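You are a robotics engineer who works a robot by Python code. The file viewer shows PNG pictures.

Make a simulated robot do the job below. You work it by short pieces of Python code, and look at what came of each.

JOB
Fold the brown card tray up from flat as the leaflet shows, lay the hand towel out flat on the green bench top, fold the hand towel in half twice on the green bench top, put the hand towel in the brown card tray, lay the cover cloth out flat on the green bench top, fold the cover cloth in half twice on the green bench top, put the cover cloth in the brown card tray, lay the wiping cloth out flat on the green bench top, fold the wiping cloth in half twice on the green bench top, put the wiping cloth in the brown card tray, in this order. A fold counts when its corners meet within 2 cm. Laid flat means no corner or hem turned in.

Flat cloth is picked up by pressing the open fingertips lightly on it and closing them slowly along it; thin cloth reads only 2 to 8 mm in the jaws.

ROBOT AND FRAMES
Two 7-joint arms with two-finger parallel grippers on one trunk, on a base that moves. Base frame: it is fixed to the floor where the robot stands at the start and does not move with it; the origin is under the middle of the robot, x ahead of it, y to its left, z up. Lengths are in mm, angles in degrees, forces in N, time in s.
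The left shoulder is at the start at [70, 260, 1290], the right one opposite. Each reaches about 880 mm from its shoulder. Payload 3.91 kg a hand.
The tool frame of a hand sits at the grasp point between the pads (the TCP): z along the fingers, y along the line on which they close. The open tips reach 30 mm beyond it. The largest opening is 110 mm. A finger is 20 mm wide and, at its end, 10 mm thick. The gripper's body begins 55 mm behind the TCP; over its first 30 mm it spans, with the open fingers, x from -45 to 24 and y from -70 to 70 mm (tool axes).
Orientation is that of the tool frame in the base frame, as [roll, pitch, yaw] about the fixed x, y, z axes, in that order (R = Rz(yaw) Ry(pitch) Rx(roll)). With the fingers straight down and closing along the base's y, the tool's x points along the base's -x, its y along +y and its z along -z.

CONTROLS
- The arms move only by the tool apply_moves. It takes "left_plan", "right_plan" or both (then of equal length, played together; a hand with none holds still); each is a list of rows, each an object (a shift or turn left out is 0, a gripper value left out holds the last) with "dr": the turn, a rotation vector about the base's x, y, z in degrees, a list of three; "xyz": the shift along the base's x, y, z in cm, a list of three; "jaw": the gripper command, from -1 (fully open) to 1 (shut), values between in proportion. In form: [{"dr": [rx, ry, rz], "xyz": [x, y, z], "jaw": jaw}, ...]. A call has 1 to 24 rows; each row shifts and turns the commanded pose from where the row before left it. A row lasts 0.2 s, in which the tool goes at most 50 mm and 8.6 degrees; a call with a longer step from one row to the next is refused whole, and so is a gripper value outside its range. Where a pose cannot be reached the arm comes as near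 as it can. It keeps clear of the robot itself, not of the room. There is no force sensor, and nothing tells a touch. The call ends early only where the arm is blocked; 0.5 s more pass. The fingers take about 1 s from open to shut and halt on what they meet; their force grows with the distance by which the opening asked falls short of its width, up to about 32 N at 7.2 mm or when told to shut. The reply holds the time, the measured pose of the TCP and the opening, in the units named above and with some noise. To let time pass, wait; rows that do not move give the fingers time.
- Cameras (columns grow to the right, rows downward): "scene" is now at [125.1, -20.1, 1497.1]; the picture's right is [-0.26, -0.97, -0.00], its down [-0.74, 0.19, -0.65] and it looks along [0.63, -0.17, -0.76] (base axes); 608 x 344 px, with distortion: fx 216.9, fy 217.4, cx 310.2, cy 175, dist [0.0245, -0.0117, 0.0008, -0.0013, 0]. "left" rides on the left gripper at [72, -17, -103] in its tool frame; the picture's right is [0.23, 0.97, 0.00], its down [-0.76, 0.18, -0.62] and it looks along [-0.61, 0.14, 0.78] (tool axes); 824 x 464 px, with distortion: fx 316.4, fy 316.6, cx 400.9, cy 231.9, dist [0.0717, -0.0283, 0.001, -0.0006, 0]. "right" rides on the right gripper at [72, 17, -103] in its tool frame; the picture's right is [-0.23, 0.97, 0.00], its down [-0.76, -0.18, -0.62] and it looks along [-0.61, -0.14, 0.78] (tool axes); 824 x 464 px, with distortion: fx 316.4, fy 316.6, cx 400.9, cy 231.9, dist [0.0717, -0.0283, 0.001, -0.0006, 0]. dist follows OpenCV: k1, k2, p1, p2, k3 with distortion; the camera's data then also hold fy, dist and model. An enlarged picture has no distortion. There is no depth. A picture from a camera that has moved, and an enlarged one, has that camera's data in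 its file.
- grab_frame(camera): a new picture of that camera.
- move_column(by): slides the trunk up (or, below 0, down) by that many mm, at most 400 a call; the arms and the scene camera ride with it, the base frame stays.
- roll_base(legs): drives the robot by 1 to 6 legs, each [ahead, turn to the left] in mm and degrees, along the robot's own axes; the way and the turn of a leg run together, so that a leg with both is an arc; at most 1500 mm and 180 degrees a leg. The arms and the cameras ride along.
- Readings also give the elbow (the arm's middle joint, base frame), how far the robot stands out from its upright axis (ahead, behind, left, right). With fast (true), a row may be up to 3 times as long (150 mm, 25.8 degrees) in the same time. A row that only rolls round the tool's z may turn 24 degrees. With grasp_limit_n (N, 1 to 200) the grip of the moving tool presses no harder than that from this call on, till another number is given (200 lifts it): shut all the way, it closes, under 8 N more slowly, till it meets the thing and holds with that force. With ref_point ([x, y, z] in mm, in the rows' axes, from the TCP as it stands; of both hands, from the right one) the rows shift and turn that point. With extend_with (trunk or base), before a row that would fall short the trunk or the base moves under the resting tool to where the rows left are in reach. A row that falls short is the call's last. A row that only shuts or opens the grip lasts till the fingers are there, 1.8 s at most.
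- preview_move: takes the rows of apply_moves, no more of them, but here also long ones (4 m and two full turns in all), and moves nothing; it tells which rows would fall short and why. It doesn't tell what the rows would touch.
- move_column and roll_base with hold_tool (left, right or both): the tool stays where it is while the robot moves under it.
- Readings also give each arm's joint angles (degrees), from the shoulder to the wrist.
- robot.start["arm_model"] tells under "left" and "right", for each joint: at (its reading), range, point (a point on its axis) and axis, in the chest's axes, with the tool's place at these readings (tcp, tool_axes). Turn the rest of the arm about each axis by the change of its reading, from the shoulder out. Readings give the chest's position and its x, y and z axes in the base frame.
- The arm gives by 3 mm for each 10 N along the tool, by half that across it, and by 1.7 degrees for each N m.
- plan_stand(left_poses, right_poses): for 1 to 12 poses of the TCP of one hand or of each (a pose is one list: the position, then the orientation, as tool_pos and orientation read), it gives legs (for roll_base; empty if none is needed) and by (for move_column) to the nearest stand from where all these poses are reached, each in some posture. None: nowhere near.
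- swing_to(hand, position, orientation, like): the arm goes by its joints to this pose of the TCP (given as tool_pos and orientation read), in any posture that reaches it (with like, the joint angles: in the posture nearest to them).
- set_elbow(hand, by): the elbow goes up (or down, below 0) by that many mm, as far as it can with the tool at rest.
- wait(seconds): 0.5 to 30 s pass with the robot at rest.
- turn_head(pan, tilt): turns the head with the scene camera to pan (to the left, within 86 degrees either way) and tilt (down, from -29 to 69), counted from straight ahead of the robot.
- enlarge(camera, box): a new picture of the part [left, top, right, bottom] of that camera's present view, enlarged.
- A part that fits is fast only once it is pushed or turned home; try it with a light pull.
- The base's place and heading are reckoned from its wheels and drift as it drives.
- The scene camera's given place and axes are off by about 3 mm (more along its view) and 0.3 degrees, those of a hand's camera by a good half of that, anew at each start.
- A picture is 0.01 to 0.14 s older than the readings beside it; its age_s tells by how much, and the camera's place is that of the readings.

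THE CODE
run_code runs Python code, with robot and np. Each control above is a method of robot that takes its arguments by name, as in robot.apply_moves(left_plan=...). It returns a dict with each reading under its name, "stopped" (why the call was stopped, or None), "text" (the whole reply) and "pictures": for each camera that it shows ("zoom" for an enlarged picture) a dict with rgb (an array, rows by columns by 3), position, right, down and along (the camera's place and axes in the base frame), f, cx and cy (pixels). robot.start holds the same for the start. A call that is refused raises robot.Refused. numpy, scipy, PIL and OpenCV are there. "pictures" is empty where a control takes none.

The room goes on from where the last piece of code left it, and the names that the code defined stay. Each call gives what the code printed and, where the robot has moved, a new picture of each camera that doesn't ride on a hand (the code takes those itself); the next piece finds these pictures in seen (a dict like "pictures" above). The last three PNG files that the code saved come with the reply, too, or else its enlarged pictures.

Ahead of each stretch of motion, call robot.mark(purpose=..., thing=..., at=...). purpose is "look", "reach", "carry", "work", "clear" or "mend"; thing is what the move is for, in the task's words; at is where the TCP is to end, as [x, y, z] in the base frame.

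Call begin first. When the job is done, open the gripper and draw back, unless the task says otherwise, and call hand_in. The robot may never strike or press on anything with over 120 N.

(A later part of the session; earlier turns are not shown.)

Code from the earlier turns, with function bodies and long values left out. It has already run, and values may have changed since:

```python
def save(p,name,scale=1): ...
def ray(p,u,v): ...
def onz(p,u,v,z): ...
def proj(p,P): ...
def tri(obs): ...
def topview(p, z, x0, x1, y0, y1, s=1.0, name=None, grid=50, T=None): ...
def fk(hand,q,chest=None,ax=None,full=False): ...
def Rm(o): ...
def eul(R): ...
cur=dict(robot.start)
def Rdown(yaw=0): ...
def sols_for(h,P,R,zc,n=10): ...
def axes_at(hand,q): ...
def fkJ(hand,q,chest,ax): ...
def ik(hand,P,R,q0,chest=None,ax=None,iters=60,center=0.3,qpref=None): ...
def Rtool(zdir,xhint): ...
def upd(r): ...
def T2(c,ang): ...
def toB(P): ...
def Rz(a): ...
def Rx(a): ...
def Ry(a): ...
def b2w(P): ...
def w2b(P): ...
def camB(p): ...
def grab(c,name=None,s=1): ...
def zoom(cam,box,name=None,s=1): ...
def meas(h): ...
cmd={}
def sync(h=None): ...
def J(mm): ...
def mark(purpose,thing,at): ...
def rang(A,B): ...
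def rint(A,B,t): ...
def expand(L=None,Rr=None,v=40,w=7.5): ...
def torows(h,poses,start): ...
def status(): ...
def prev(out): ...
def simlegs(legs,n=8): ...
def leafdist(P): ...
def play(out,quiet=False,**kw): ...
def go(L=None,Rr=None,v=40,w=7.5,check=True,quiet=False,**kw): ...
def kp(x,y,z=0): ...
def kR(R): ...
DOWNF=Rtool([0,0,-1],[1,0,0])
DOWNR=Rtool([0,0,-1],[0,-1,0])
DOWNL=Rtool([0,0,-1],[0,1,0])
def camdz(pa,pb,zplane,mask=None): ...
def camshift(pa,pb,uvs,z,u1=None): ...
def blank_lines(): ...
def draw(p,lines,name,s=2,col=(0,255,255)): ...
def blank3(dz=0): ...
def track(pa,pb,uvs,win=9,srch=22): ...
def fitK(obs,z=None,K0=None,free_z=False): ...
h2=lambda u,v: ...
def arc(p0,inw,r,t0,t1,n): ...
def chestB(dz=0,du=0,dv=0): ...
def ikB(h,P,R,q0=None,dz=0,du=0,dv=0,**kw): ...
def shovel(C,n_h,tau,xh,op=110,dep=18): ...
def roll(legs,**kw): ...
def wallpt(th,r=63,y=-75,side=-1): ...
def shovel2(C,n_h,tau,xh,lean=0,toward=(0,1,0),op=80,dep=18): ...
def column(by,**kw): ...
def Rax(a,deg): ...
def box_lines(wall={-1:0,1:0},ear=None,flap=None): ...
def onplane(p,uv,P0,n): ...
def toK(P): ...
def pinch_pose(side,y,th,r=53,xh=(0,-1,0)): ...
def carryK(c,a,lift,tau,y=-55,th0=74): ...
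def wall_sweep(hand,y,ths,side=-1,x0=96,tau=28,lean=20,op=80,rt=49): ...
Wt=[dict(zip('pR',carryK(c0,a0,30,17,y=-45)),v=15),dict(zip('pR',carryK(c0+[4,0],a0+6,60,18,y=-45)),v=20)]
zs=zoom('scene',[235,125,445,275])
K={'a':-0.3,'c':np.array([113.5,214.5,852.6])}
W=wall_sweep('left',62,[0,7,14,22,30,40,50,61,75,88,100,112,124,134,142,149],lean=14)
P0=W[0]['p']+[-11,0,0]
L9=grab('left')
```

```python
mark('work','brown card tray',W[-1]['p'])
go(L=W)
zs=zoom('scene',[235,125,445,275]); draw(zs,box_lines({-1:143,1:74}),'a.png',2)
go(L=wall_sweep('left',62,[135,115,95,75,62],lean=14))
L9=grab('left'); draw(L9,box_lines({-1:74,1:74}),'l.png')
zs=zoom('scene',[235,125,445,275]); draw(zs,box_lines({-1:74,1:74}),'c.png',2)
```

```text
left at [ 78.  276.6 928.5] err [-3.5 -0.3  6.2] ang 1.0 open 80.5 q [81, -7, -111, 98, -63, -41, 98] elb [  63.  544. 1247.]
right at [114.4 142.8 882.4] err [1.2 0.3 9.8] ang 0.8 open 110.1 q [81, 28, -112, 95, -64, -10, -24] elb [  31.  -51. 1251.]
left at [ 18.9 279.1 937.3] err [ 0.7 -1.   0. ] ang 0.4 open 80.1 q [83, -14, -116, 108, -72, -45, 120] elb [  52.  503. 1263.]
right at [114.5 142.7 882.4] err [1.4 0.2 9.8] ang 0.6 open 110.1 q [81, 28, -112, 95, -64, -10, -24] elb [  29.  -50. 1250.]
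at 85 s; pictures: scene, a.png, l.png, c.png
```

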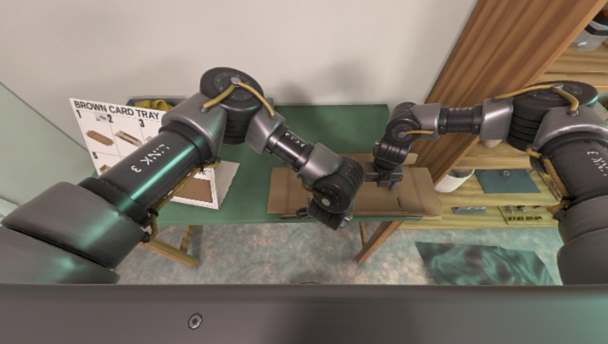

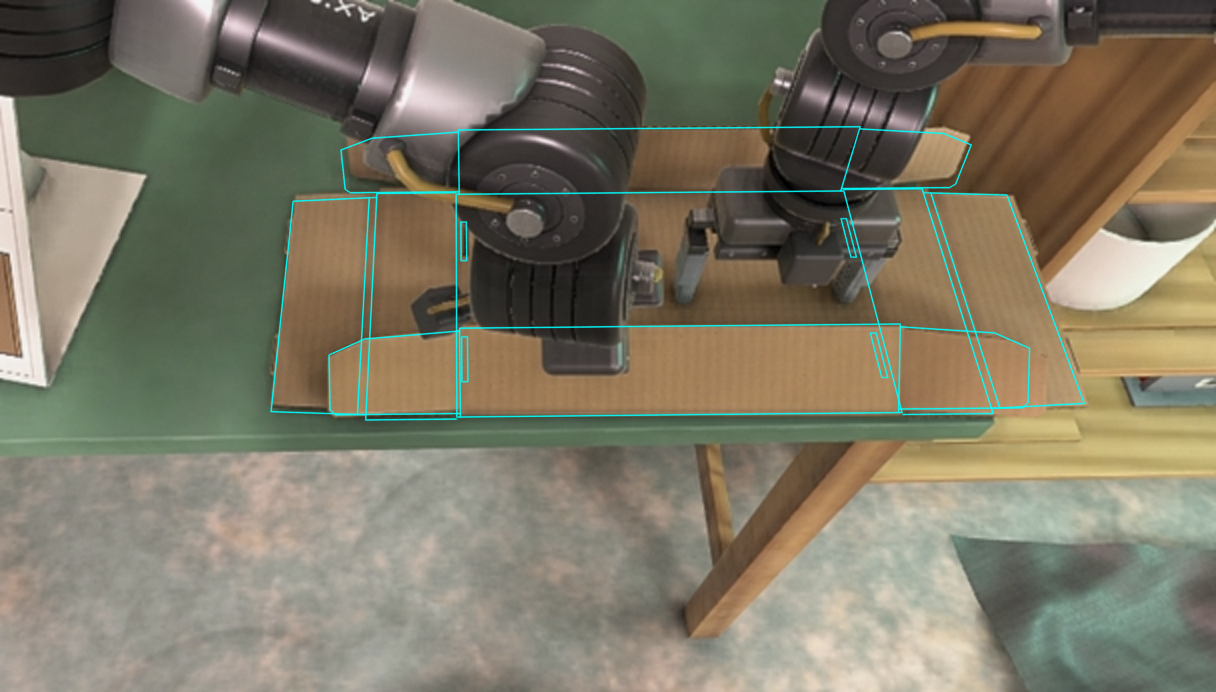

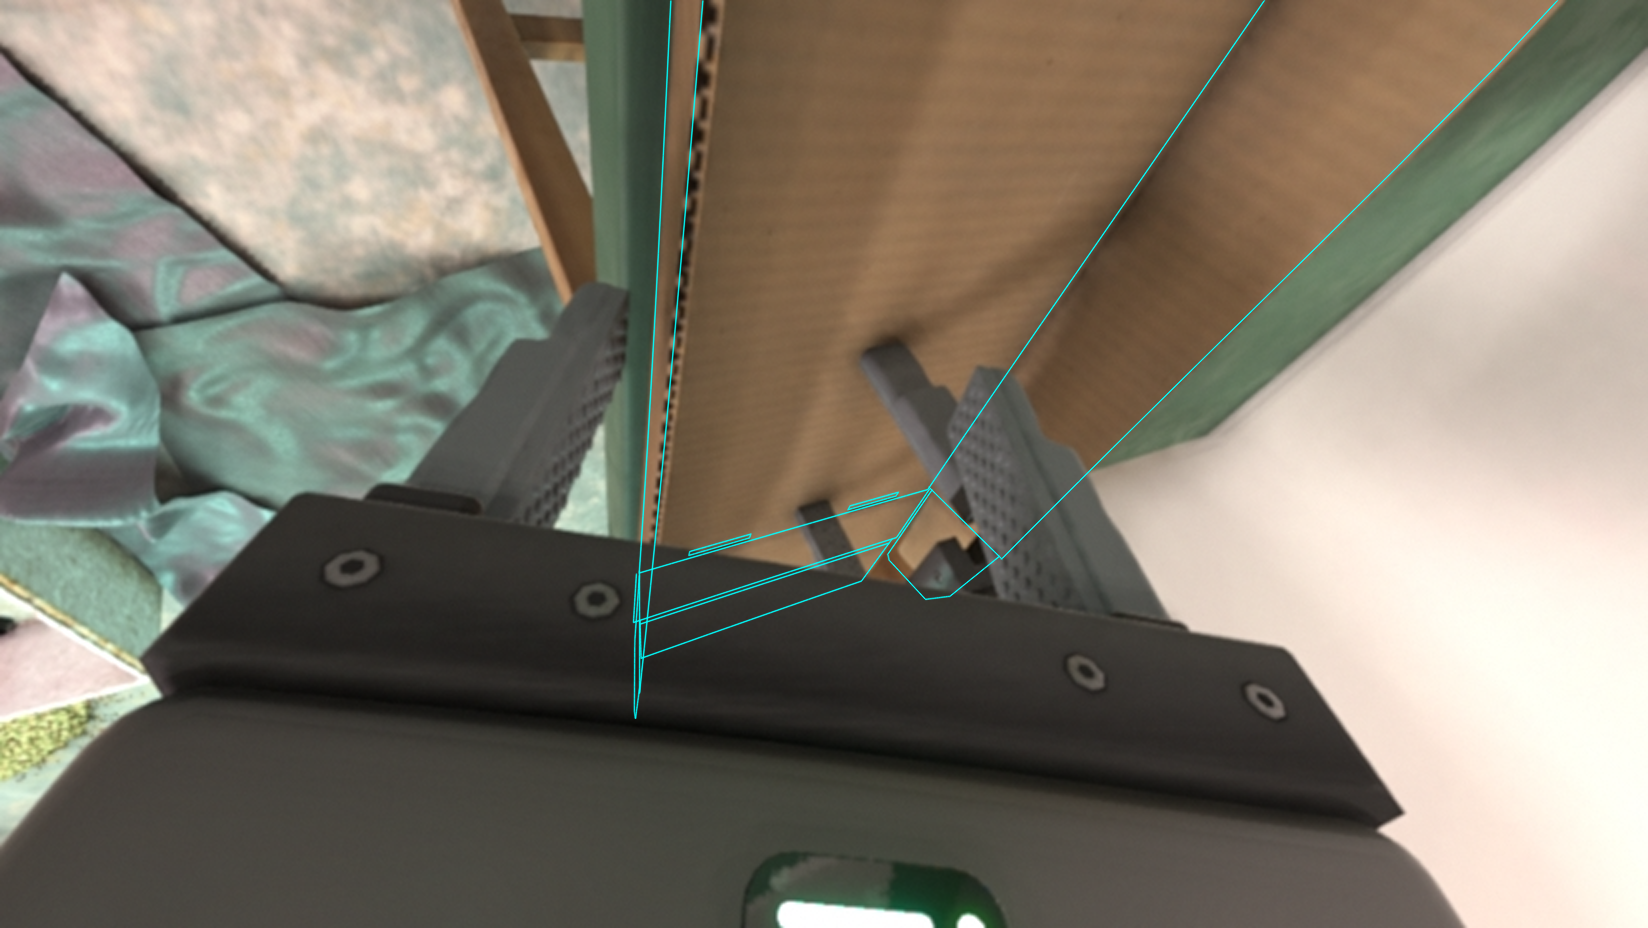

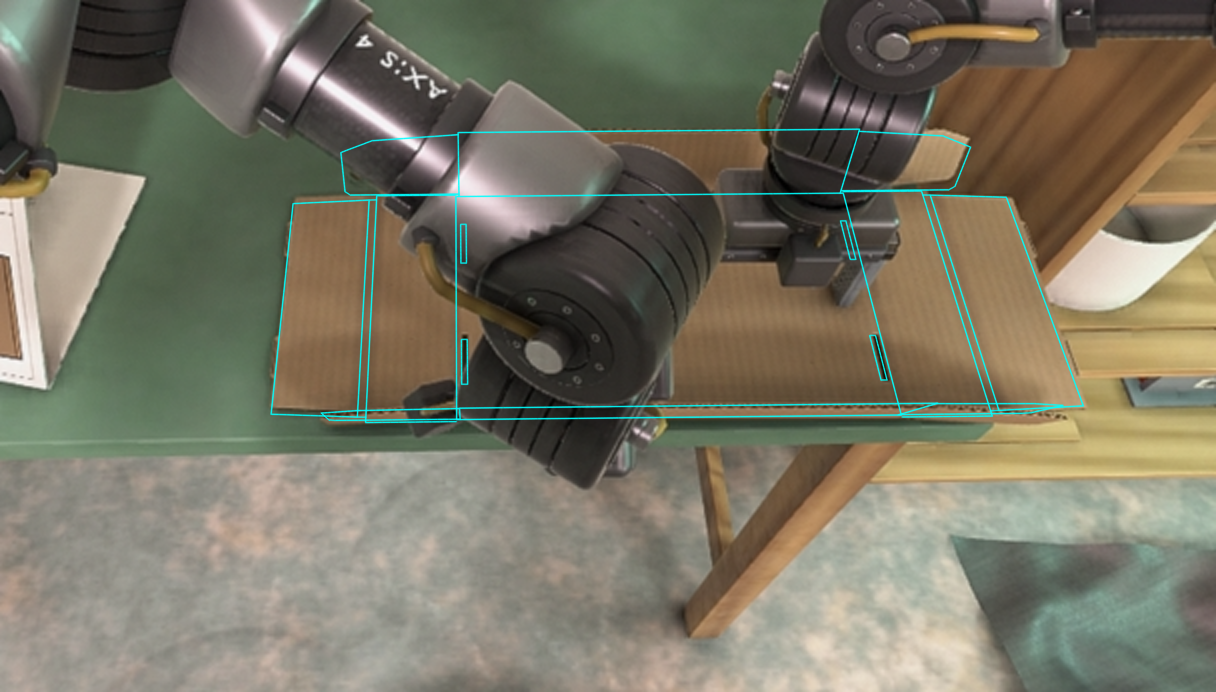

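```python
def ear_path(sx,sy,es,R,l0=52,w=13,ztip=12,xh=103):
    out=[]
    for e in es:
        t=np.radians(e); de=np.array([-sx*np.sin(t),sy*np.cos(t)]); nn=np.array([-sx*np.cos(t),-sy*np.sin(t)])
        c=np.array([sx*xh,sy*154.5])+de*l0-nn*w
        out.append(dict(p=kp(c[0],c[1],ztip)-R[:,2]*30,R=R))
    return out
Rv=kR(DOWNL)
E=ear_path(-1,1,[-32,-10,15,40,65,90,112,130,146,158],Rv)
mark('reach','brown card tray',E[0]['p'])
go(L=[dict(p=cmd['left'][0]+[-4,35,32],R=rint(cmd['left'][1],Rv,.35)),dict(p=E[0]['p']+[0,-25,62],R=rint(cmd['left'][1],Rv,.85),j=1),E[0]],quiet=True)
mark('work','brown card tray',E[-1]['p'])
go(L=E[1:])
zs=zoom('scene',[235,125,445,275]); draw(zs,box_lines({-1:74,1:74},{(-1,1):158}),'a.png',2)
L9=grab('left'); draw(L9,box_lines({-1:74,1:74},{(-1,1):158}),'l.png')
```

```text
left at [ 40.8 325.3 895.8] err [-1.8 -0.7  1.2] ang 0.5 open 0.1 q [84, -10, -116, 89, -65, -6, 99] elb [  63.  529. 1265.]
right at [114.5 142.8 882.4] err [1.3 0.3 9.8] ang 0.6 open 110.1 q [81, 28, -112, 95, -65, -10, -23] elb [  30.  -51. 1251.]
at 89 s; pictures: scene, a.png, l.png
```

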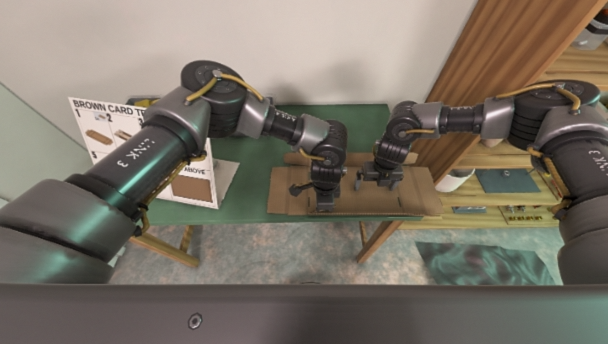

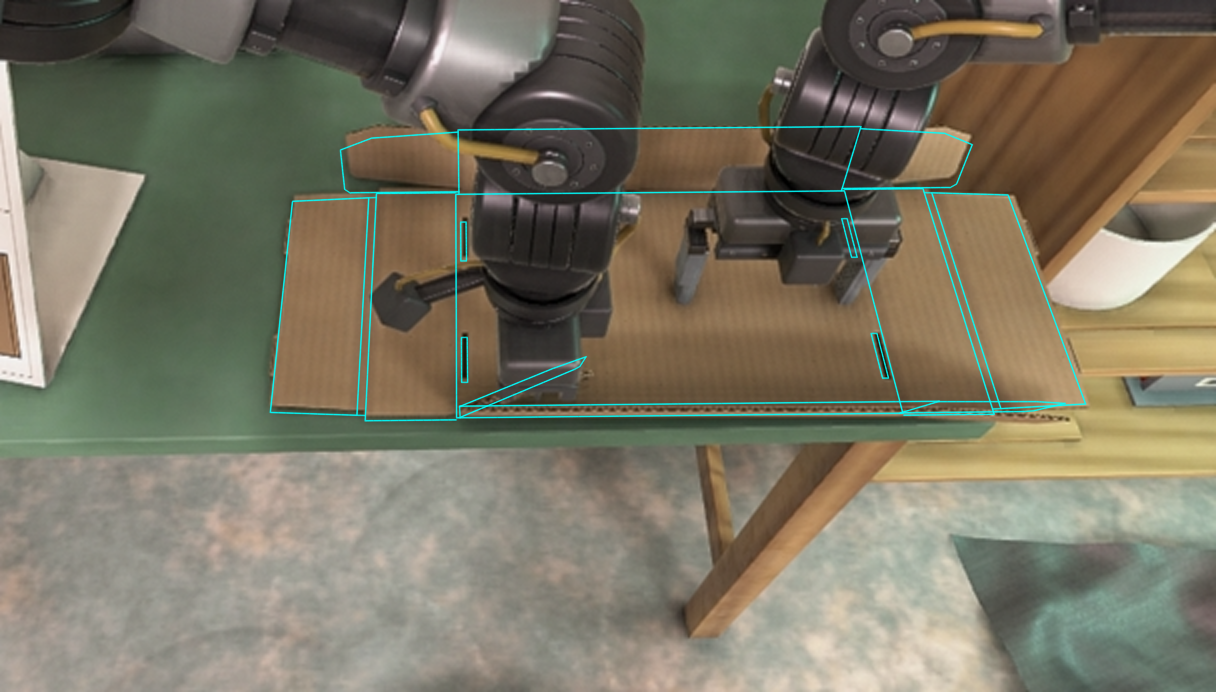

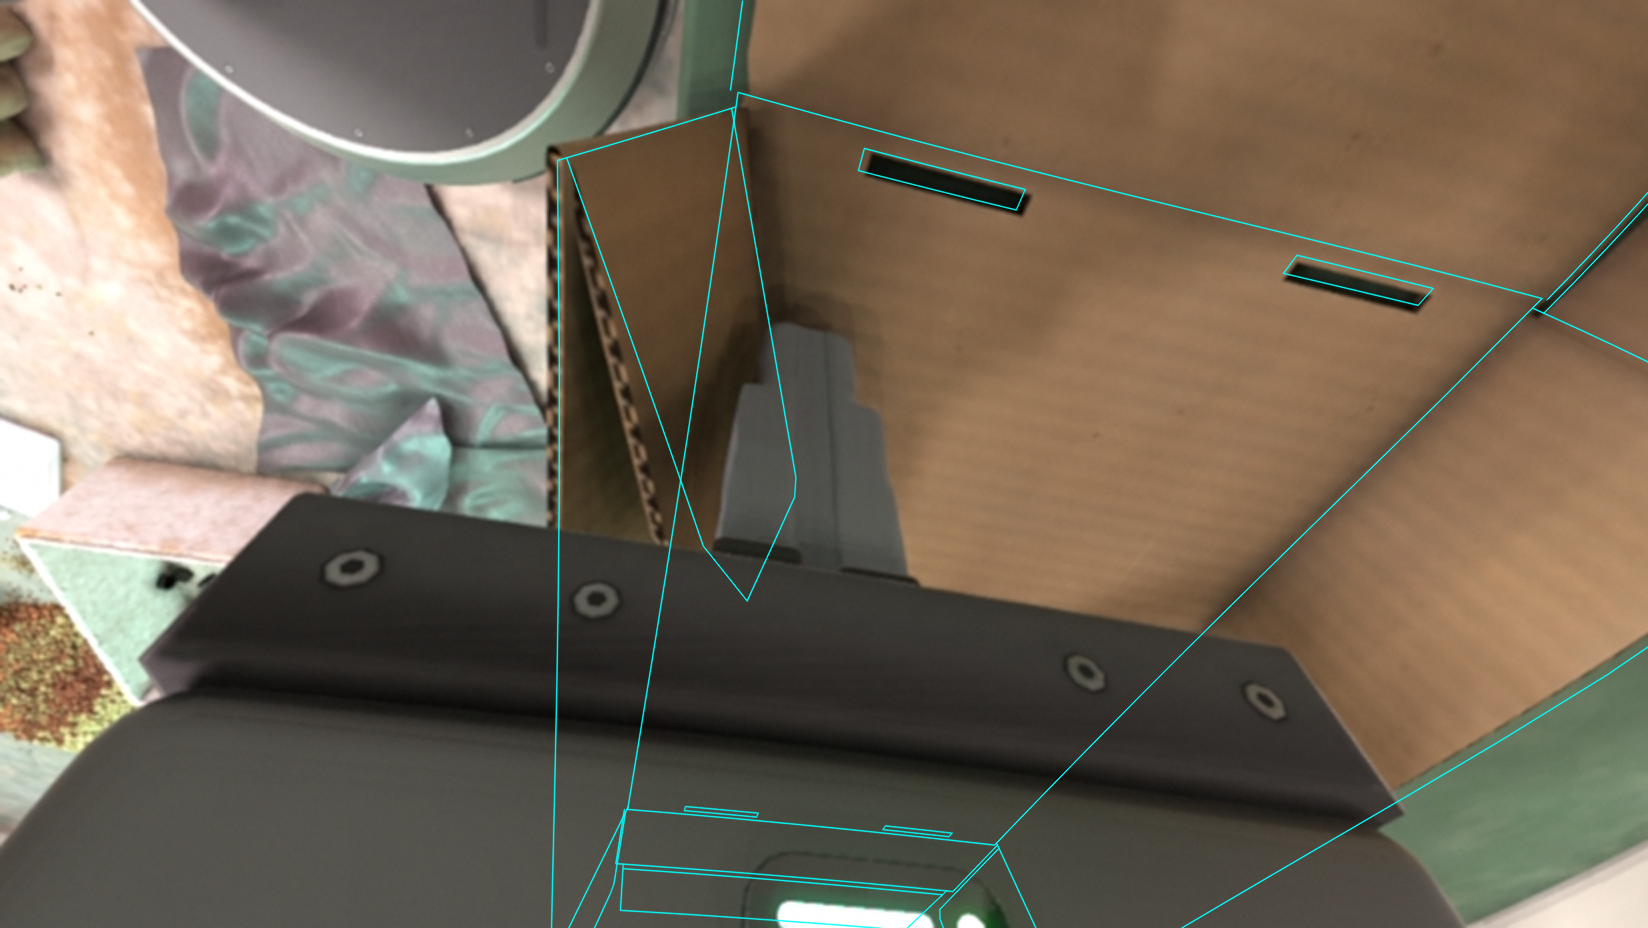

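```python
Rt=kR(Ry(-13)@DOWNL)
E2=ear_path(1,1,[-38,-12,15,40,65,90,112,130,146,160],Rt)
mark('reach','brown card tray',E2[0]['p'])
B=ear_path(-1,1,[135,110,85,62],Rv)
go(L=B+[dict(p=kp(10,222,85),R=rint(Rv,Rt,.5)),dict(p=kp(90,218,103),R=Rt),dict(p=E2[0]['p']+[0,0,55],R=Rt)])
zs=zoom('scene',[235,125,445,275]); draw(zs,box_lines({-1:74,1:74},{(-1,1):85}),'a.png',2)
L9=grab('left'); draw(L9,box_lines({-1:74,1:74},{(-1,1):85}),'l.png')
```

```text
left at [253.5 399.8 950. ] err [ 0.5 -1.4  1.2] ang 0.1 open 0.1 q [91, -3, -121, 64, -58, 1, 72] elb [  73.  572. 1307.]
right at [114.5 142.8 882.4] err [1.3 0.3 9.8] ang 0.6 open 110.1 q [81, 28, -112, 95, -64, -10, -24] elb [  30.  -51. 1255.]
at 92 s; pictures: scene, a.png, l.png
```

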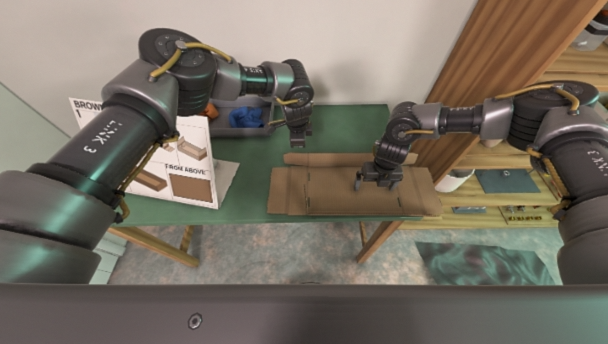

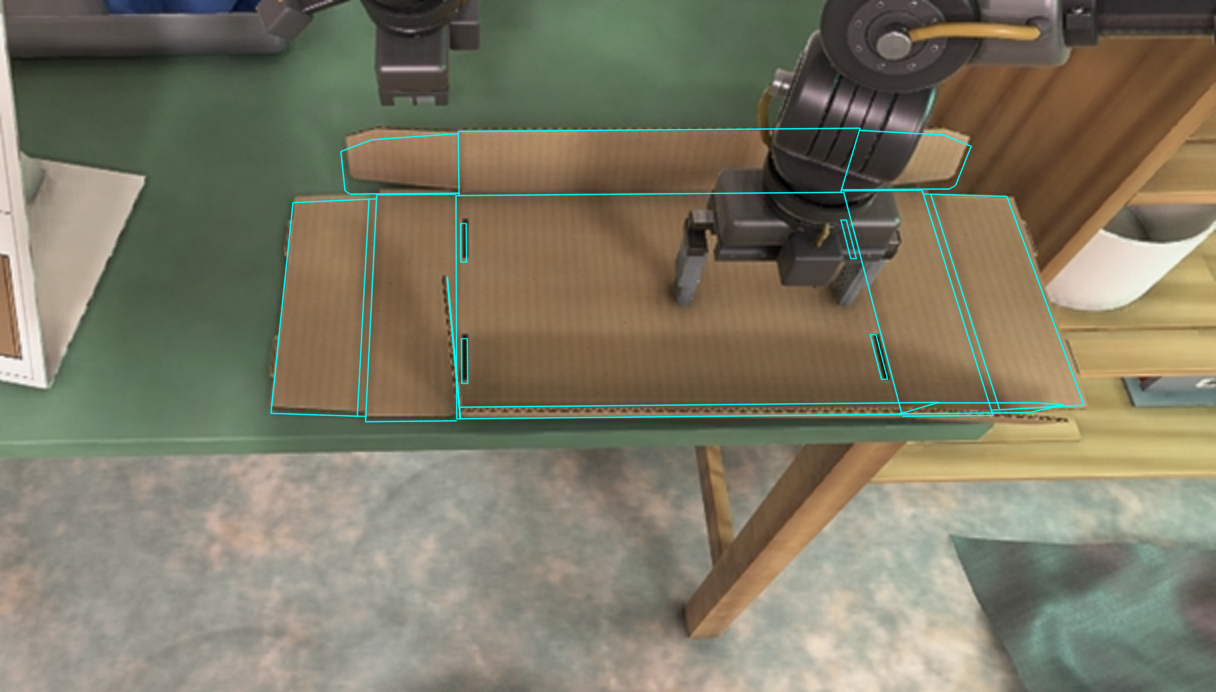

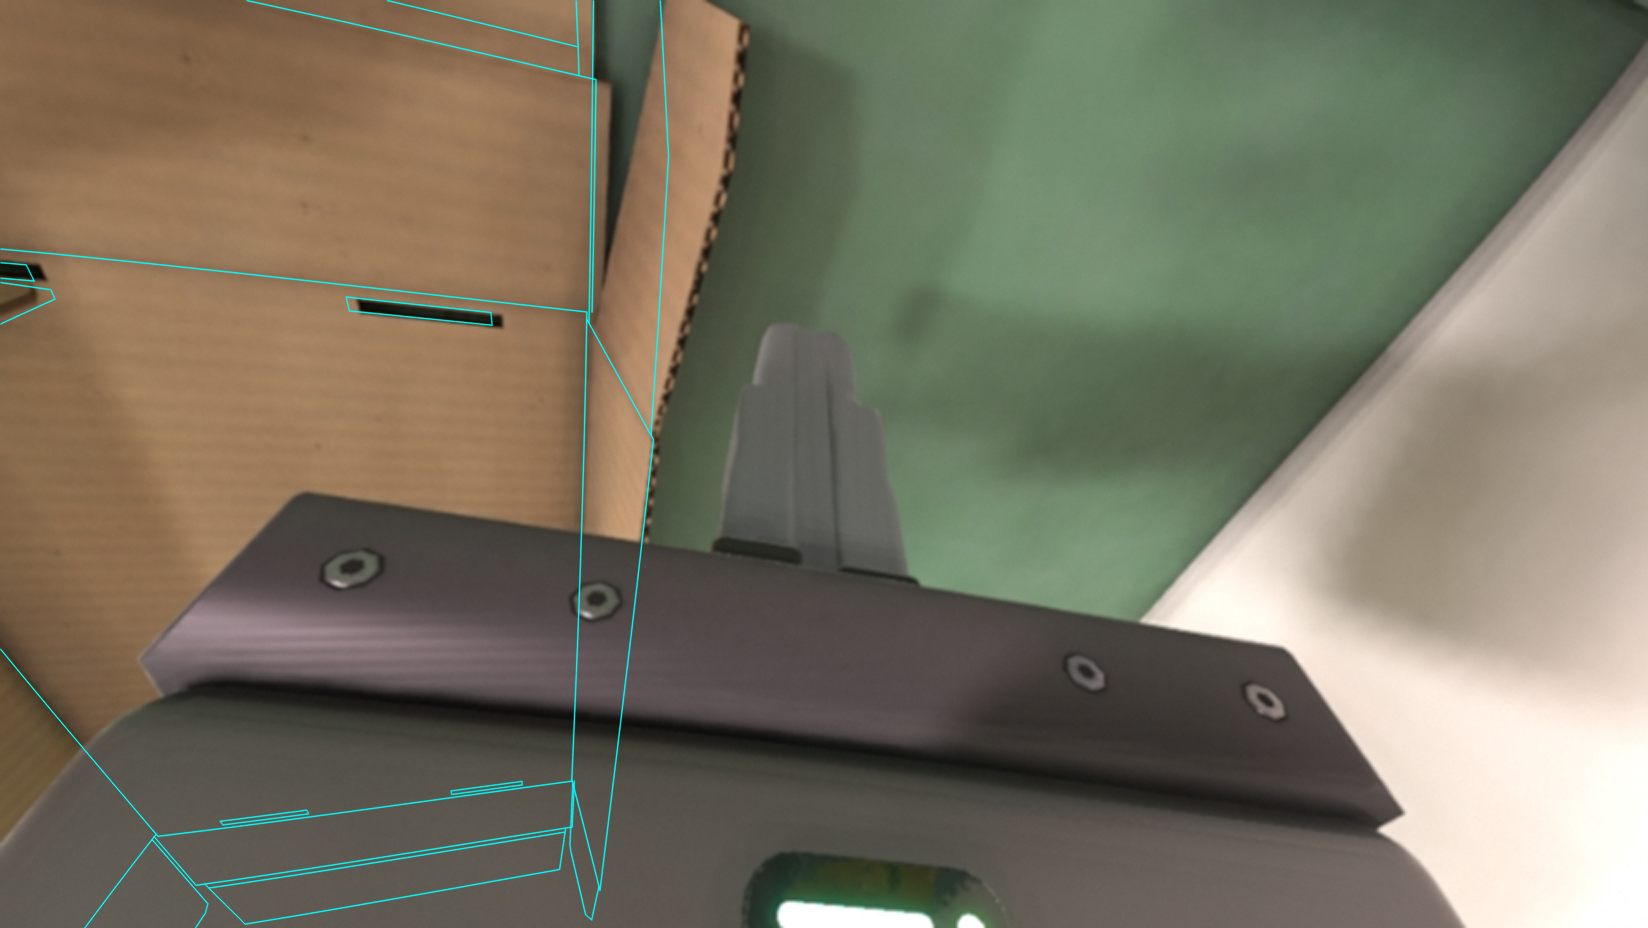

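```python
K['c']=K['c']+np.array([1.2,0,0])
es=[-38,-12,15,40,65,90,112,130,146,159]; tl=np.interp(es,[0,90],[13,6])
E2=[ear_path(1,1,[e],kR(Ry(-t)@DOWNL))[0] for e,t in zip(es,tl)]
mark('work','brown card tray',E2[-1]['p'])
go(L=E2)
L9=grab('left'); draw(L9,box_lines({-1:74,1:74},{(-1,1):85,(1,1):165}),'l.png')
```

```text
left at [186.3 324.6 893.3] err [ 2.  -0.2 -1.1] ang 0.3 open 0.1 q [84, -13, -121, 58, -60, 4, 76] elb [  56.  505. 1262.]
right at [114.5 142.8 882.4] err [1.3 0.3 9.8] ang 0.6 open 110.1 q [81, 28, -112, 95, -65, -10, -23] elb [  29.  -51. 1251.]
at 95 s; pictures: scene, l.png
```

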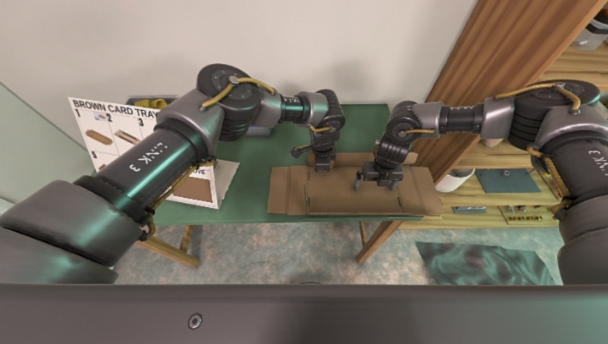

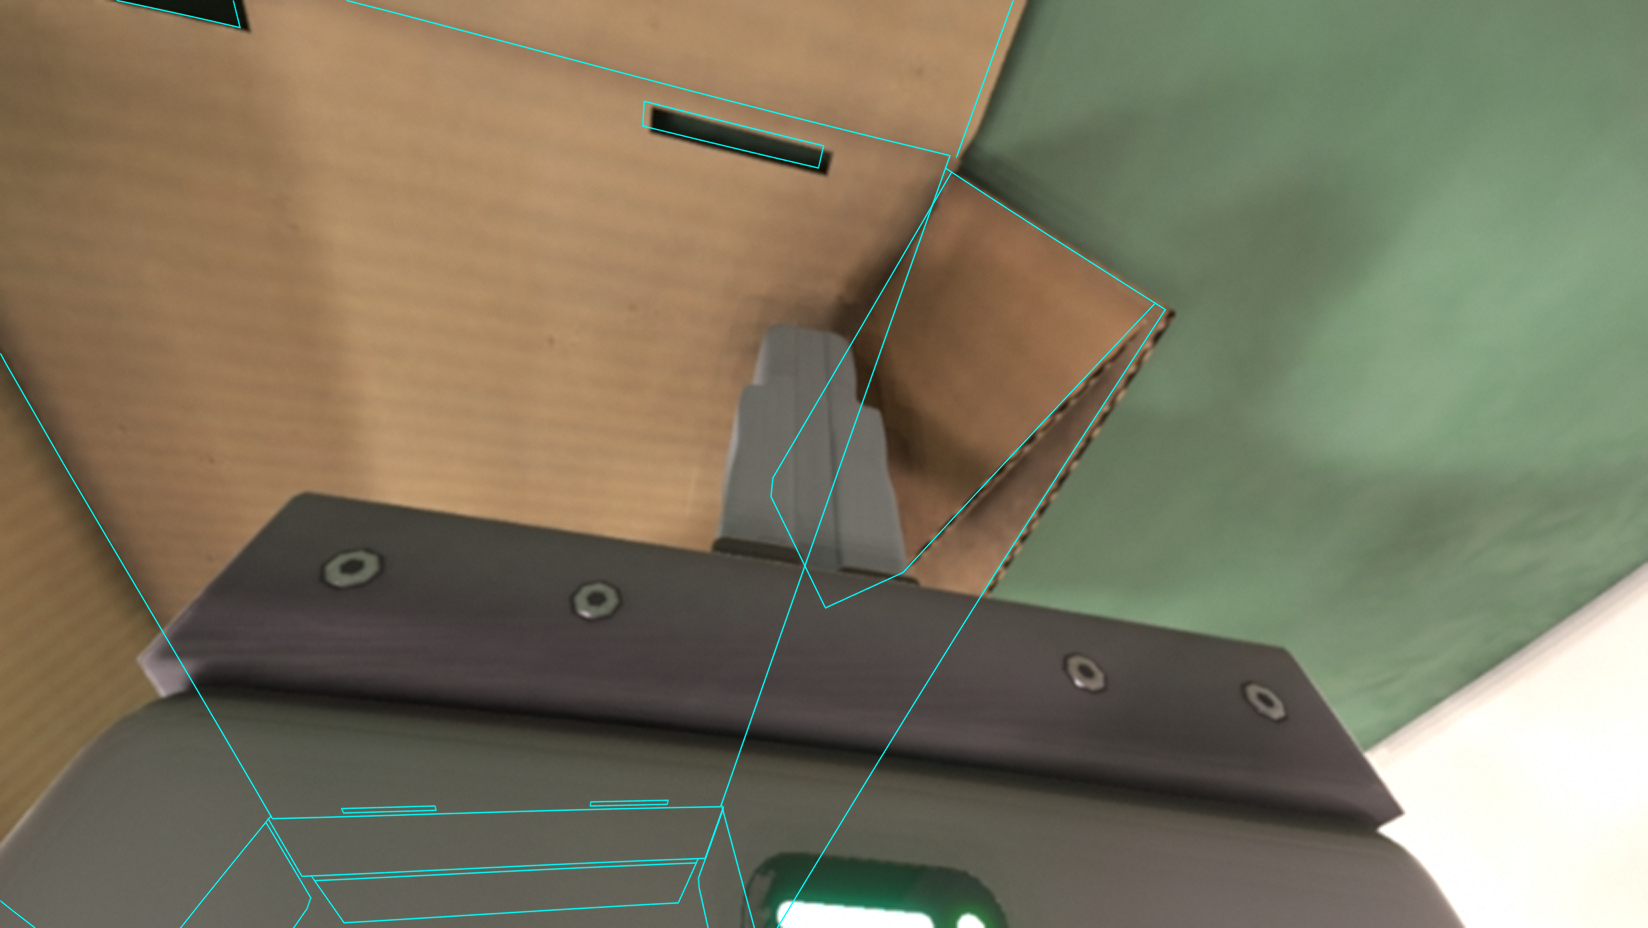

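```python
B=[ear_path(1,1,[e],kR(Ry(-6)@DOWNL))[0] for e in (135,110,85,66)]
mark('clear','brown card tray',kp(0,75,20))
Rvr=kR(DOWNR)
E3=ear_path(1,-1,[-38,-12,15,40,65,90,112,130,146,159],Rvr)
Lp=B+[dict(p=kp(50,190,122),R=kR(Rz(-20)@Ry(-4)@DOWNL),v=35),dict(p=kp(0,75,122),R=kR(DOWNF),j=-1,w=8.4),dict(p=kp(0,75,45)),dict(p=kp(0,75,20),v=9)]
Rp=[{}]*4+[dict(d=[0,-10,100],v=35),dict(p=kp(120,-175,122),R=Rvr,j=1,w=8.4),dict(p=E3[0]['p']+[0,0,45]),E3[0]]
go(L=Lp,Rr=Rp)
zs=zoom('scene',[235,125,445,275]); draw(zs,box_lines({-1:74,1:74},{(-1,1):85,(1,1):85}),'a.png',2)
R9=grab('right'); draw(R9,box_lines({-1:74,1:74},{(-1,1):85,(1,1):85}),'r.png')
```

```text
left at [115.6 285.8 884.1] err [ 0.5 -3.7 11.5] ang 0.1 open 109.0 q [82, -17, -121, 62, -61, 6, -7] elb [  47.  484. 1255.]
right at [261.1  26.5 894.2] err [ 2.1  0.2 -0.4] ang 0.1 open 0.0 q [82, 21, -116, 45, -64, 14, 29] elb [  47.   -7. 1250.]
at 101 s; pictures: scene, a.png, r.png
```

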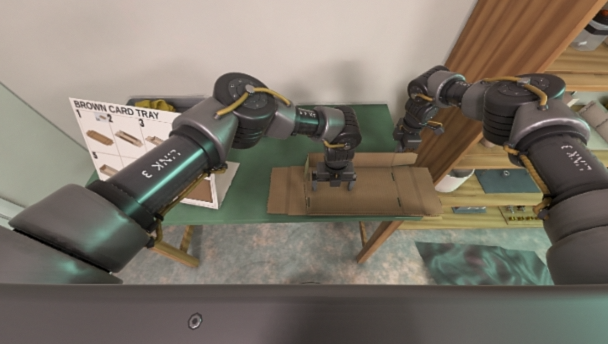

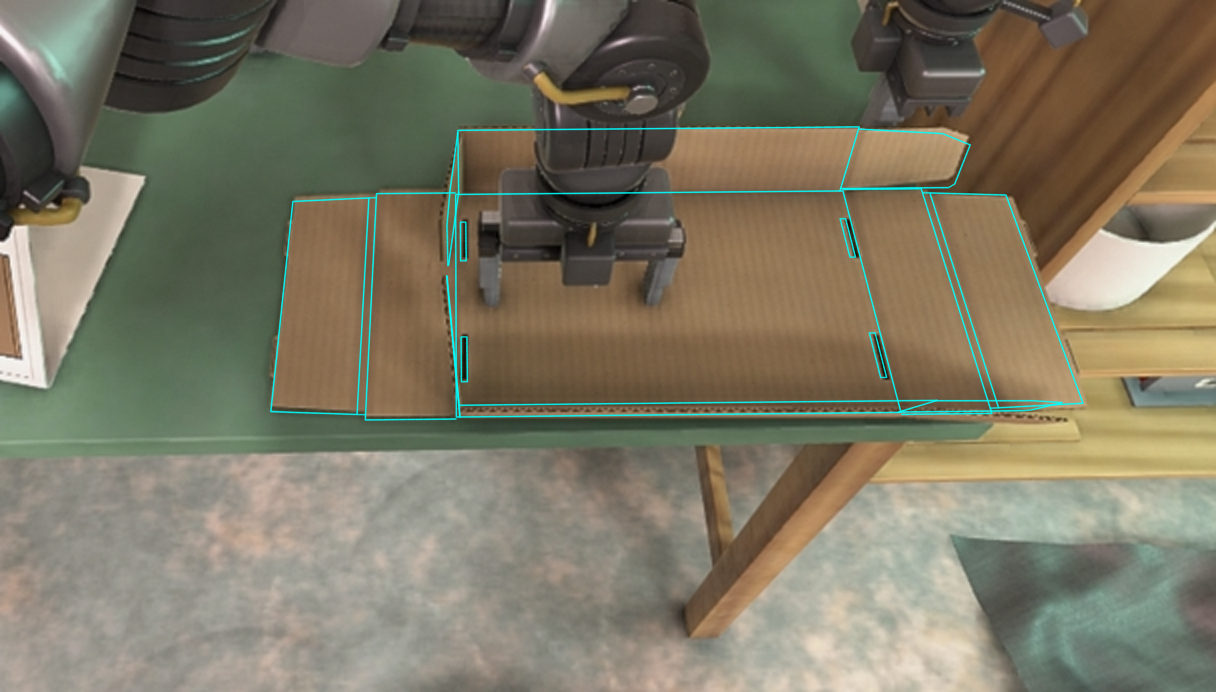

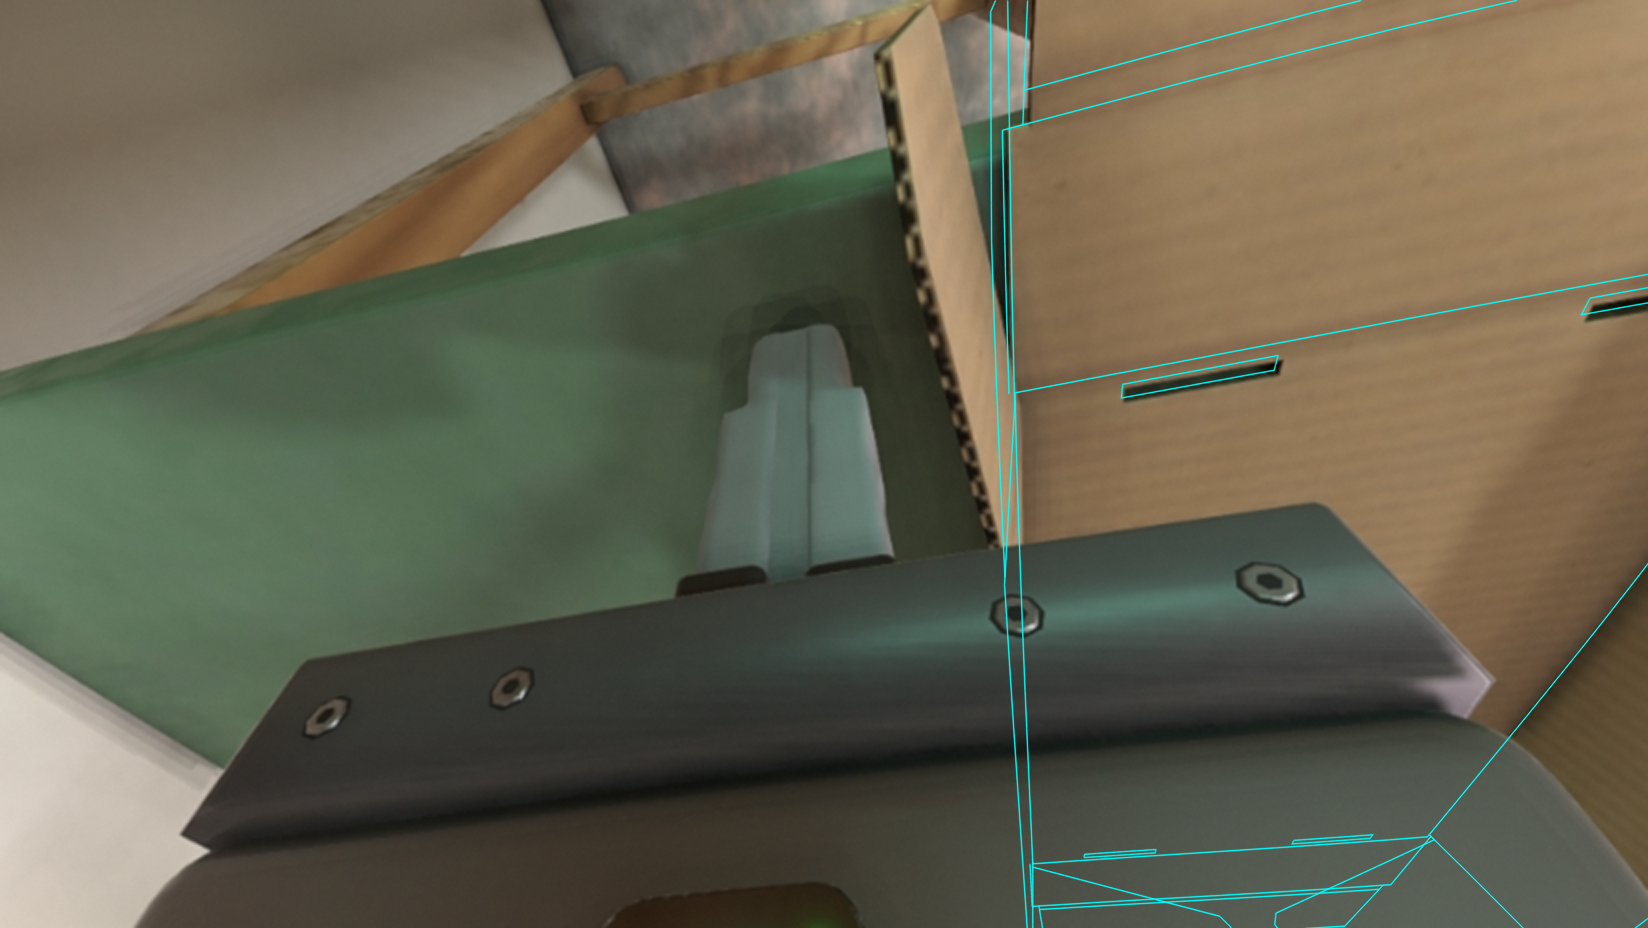

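```python
mark('work','brown card tray',E3[-1]['p'])
go(Rr=E3[1:]+ear_path(1,-1,[135,110,85,62],Rvr),quiet=True)
E4=ear_path(-1,-1,[-34,-10,15,40,65,90,112,130,146,159],Rvr)
mark('work','brown card tray',E4[-1]['p'])
go(Rr=[dict(p=kp(-5,-222,80)),dict(p=kp(-85,-215,103)),dict(p=E4[0]['p']+[0,-8,55])]+E4+ear_path(-1,-1,[135,110,85,62],Rvr))
EARS={(-1,1):84,(1,1):84,(1,-1):84,(-1,-1):84}
R9=grab('right'); draw(R9,box_lines({-1:74,1:74},EARS),'r.png')
zs=zoom('scene',[235,125,445,275]); draw(zs,box_lines({-1:74,1:74},EARS),'a.png',2)
```

```text
left at [115.7 285.8 884.1] err [ 0.6 -3.7 11.5] ang 0.1 open 109.0 q [82, -17, -121, 62, -61, 6, -7] elb [  45.  481. 1254.]
right at [ 53.9  23.9 896.3] err [ 3.4 -0.5  1.7] ang 0.1 open 0.0 q [79, 48, -109, 108, -66, -15, 57] elb [ -49. -161. 1257.]
at 109 s; pictures: scene, r.png, a.png
```

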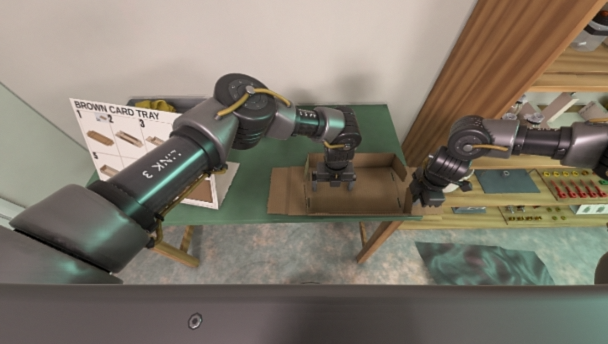

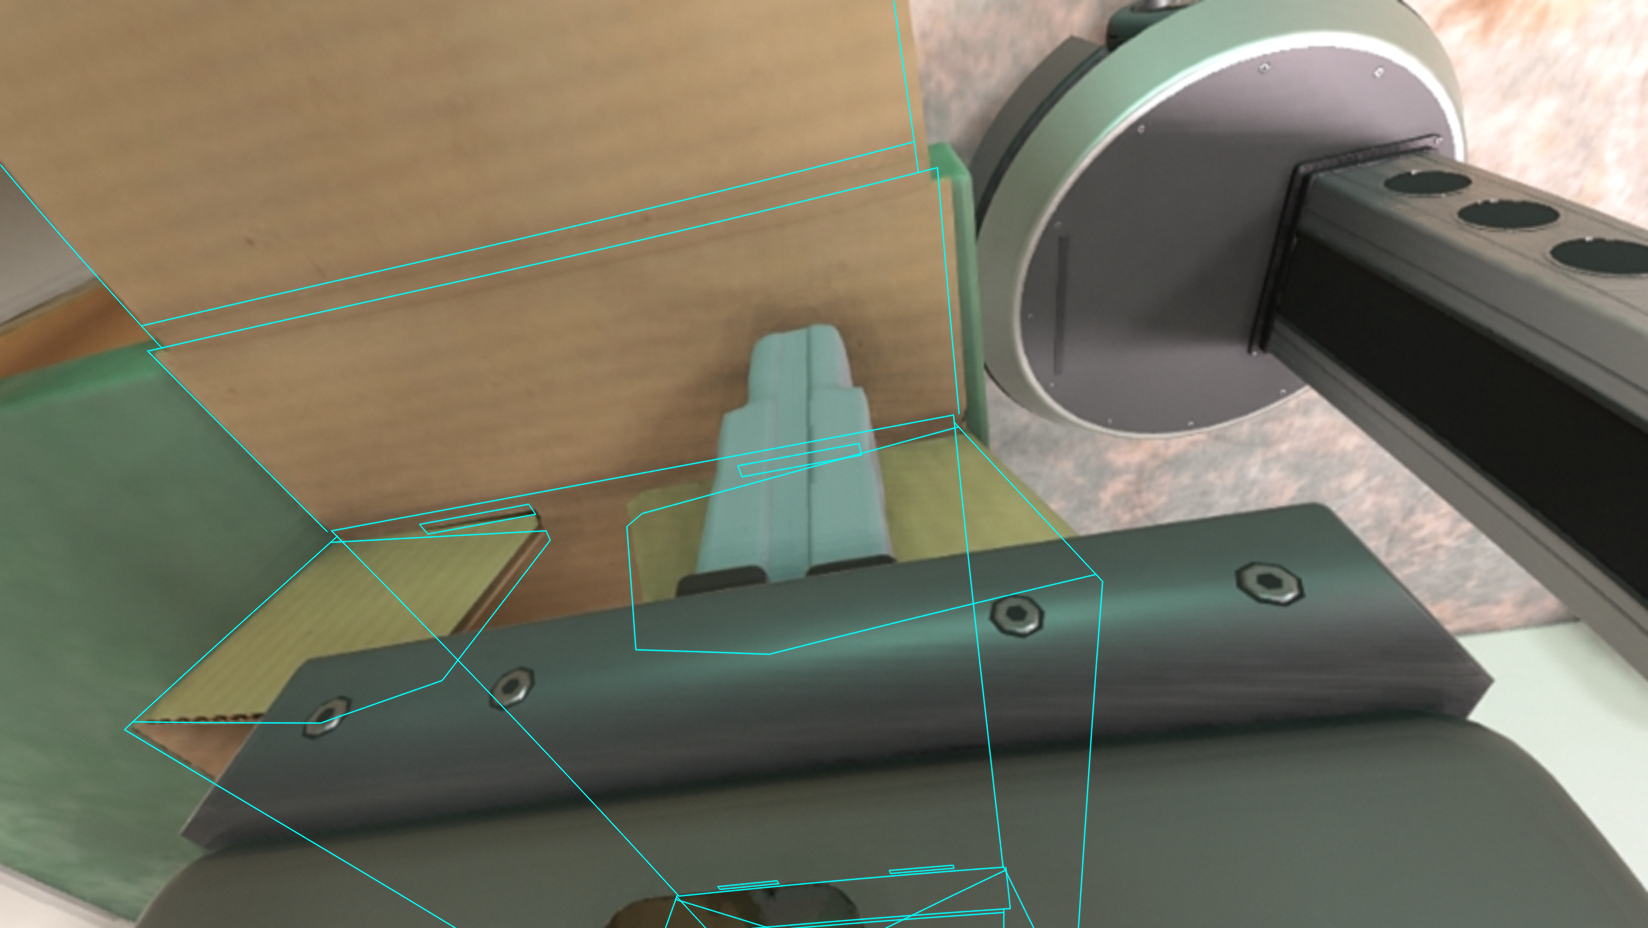

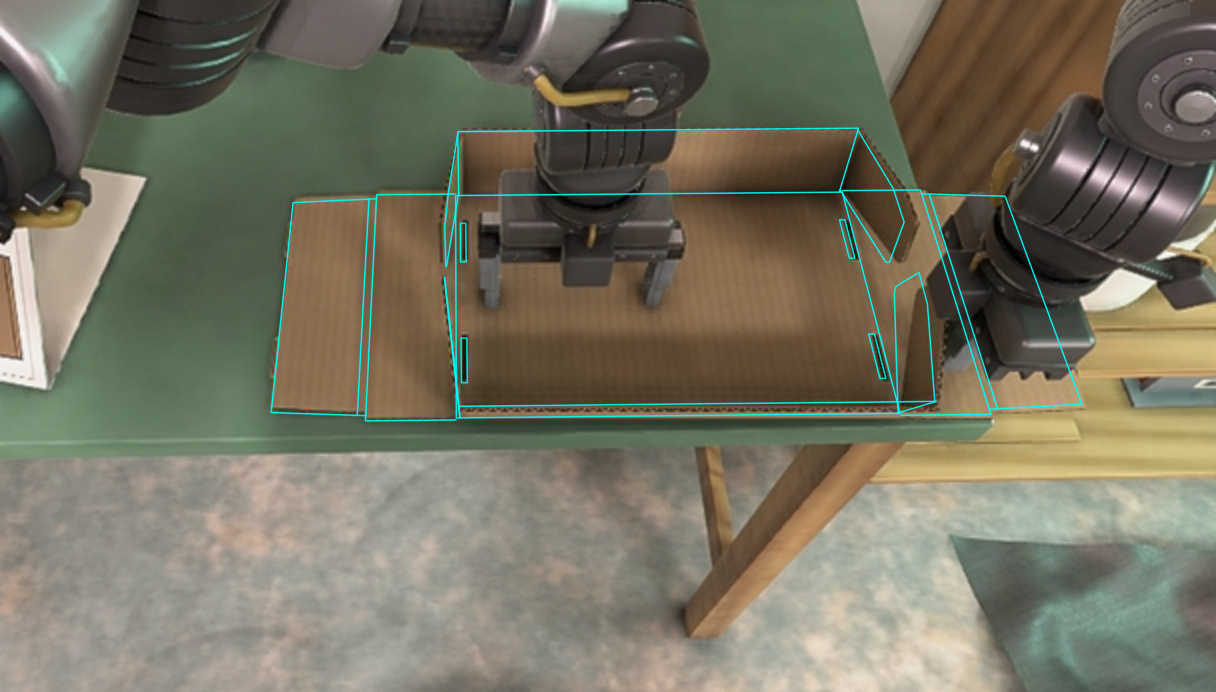

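```python
def Mc(th): return th if th<23 else 23+0.4*(th-23)
def Minv(m): return m if m<23 else 23+(m-23)/0.4
def flap_state(a0,r):
    a2=a3=10.
    for it in range(40):
        l3=r; l2=r+6*np.cos(np.radians(a3)); l0=l2+64*np.cos(np.radians(a2+a3))
        F=Mc(a0)/l0; a2=.5*a2+.5*Minv(F*l2); a3=.5*a3+.5*Minv(F*l3)
    return a0,a2,a3
def flap_pt(ang,r):
    a=np.radians(np.cumsum(ang)); return np.array([64*np.cos(a[0])+6*np.cos(a[1])+r*np.cos(a[2]),64*np.sin(a[0])+6*np.sin(a[1])+r*np.sin(a[2])]),np.degrees(a[2])
for a0,r in[(0,61),(8,61),(16,61),(24,61),(32,55),(45,35),(60,28),(75,28),(90,30)]:
    s=flap_state(a0,r); print(a0,r,np.round(s),flap_pt(s,r))
def finger_pose(yo,z,tau,op,x=0,sy=-1,xh=(-1,0,0),back=True):
    """(yo,z): point of the inner finger's tip, at its back corner (or pad edge), yo outward from the end crease"""
    t=np.radians(tau); zd=np.array([0,-sy*np.sin(t),-np.cos(t)]); n=np.array([0,-sy*np.cos(t),np.sin(t)])
    T=np.array([x,sy*(157+yo),z]); P=T-n*(op/2+(10 if back else 0))-zd*30
    return dict(p=kp(*P),R=kR(Rtool(zd,xh)),j=J(op))
for xh in[(-1,0,0),(1,0,0)]:
    q=np.array(cur['right_joint angles'])+[0,0,0,0,0,0,80*-xh[0]]
    for a in[(135,-18,30,20),(85,65,30,20),(20,80,20,40),(-45,70,0,70),(-20,20,0,12)]:
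        w_=finger_pose(*a,xh=xh); q,e,pts=ikB('right',w_['p'],w_['R'],q0=q); print(xh,w_['p'],q.round(),round(e,1),pts[3],pts[4],pts[5])
```

```text
0 61 [0. 0. 0.] (array([131.,   0.]), np.float64(1.8189894035458565e-11))
8 61 [8. 4. 4.] (array([127.9,  26.8]), np.float64(15.85275608375618))
16 61 [16.  8.  8.] (array([118.8,  52.4]), np.float64(31.93257428557105))
24 61 [24. 12. 11.] (array([104.2,  74.8]), np.float64(47.860875386962164))
32 55 [32. 14. 12.] (array([87.6, 84.9]), np.float64(58.03714306536636))
45 35 [45. 13. 11.] (array([60.8, 83.1]), np.float64(69.32528338378313))
60 28 [60. 14. 12.] (array([35.8, 89.1]), np.float64(85.52628720922216))
75 28 [75. 17. 14.] (array([ 8.9, 94.8]), np.float64(105.42199993114392))
90 30 [90. 21. 17.] (array([-20.6,  93.3]), np.float64(127.98569260003217))
(-1, 0, 0) [ 113.  -109.8  850.6] [ 63.  53. -94.  56. -59.  31.  93.] 0.0 [ -92.8 -180.2 1206.7] [ 110.2 -203.9 1092.6] [ 112.5 -204.8 1015.2]
(-1, 0, 0) [113.3 -59.8 933.6] [ 71.  60. -91.  79. -62.  23. 109.] 0.0 [-113.9 -208.7 1251.2] [ 103.  -166.  1174.2] [ 112.7 -154.8 1098.2]
(-1, 0, 0) [113.6  -0.9 950.5] [ 76.  56. -93.  93. -64.   8. 125.] 0.0 [ -90.2 -195.1 1264.1] [ 106.8  -83.8 1204.2] [ 113.2  -65.9 1129.1]
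(-1, 0, 0) [113.9  57.5 952.6] [  87.   41. -107.  101.  -72.   -6.  149.] 0.0 [ -12.6 -123.2 1296.1] [ 120.7   53.4 1219.6] [ 113.8   57.6 1142.6]
(-1, 0, 0) [113.9  61.5 902.6] [  78.   39. -103.   96.  -70.  -11.  145.] 0.0 [ -14.2 -115.8 1250.7] [ 125.9   52.9 1168.6] [ 113.8   61.6 1092.6]
(1, 0, 0) [ 113.  -109.8  850.6] [ 65.  53. -97.  57. -56.  32. -85.] 0.0 [ -91.8 -181.3 1211.2] [ 108.8 -202.2 1092.4] [ 112.6 -204.8 1015.1]
(1, 0, 0) [113.3 -59.8 933.6] [ 73.  60. -94.  79. -60.  24. -70.] 0.0 [-112.6 -208.9 1256.1] [ 102.2 -165.  1174.2] [ 112.8 -154.8 1098.1]
(1, 0, 0) [113.6  -0.9 950.5] [ 78.  56. -97.  94. -62.   9. -54.] 0.0 [ -88.3 -194.9 1271.1] [ 106.1  -83.  1204.3] [ 113.3  -66.  1129.1]
(1, 0, 0) [113.9  57.5 952.6] [  89.   40. -111.  102.  -69.   -5.  -30.] 0.0 [  -9.8 -120.5 1306.6] [ 119.5   54.2 1219.8] [ 113.9   57.5 1142.6]
(1, 0, 0) [113.9  61.5 902.6] [  81.   39. -108.   96.  -67.   -9.  -34.] 0.0 [  -9.6 -113.1 1263. ] [ 124.4   54.3 1169. ] [ 114.    61.5 1092.6]
at 109 s; pictures: none, as the robot has not moved
```

```python
fp=lambda yo,z,tau,op=60,**k: finger_pose(yo,z,tau,op,x=-8,**k)
Pre=[fp(140,30,30),fp(136,-16,30)]
mark('reach','brown card tray',Pre[1]['p'])
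go(Rr=[dict(p=cmd['right'][0]+[5,-25,18],R=Rz(-10)@cmd['right'][1]),dict(p=Pre[0]['p']+[-10,10,15],R=Pre[0]['R'],j=J(60),w=8.4),dict(Pre[1],v=18)])
R9=grab('right'); draw(R9,box_lines({-1:74,1:74},EARS),'r.png')
zs=zoom('scene',[300,125,510,275]); draw(zs,box_lines({-1:74,1:74},EARS),'a.png',2)
```

```text
left at [115.7 285.8 884.1] err [ 0.6 -3.7 11.5] ang 0.1 open 109.0 q [83, -17, -120, 62, -62, 6, -6] elb [  45.  486. 1258.]
right at [ 108.8 -128.3  841.8] err [ 3.9 -0.2 -0.8] ang 0.2 open 60.4 q [65, 53, -99, 53, -56, 35, 92] elb [ -91. -182. 1202.]
at 113 s; pictures: scene, r.png, a.png
```

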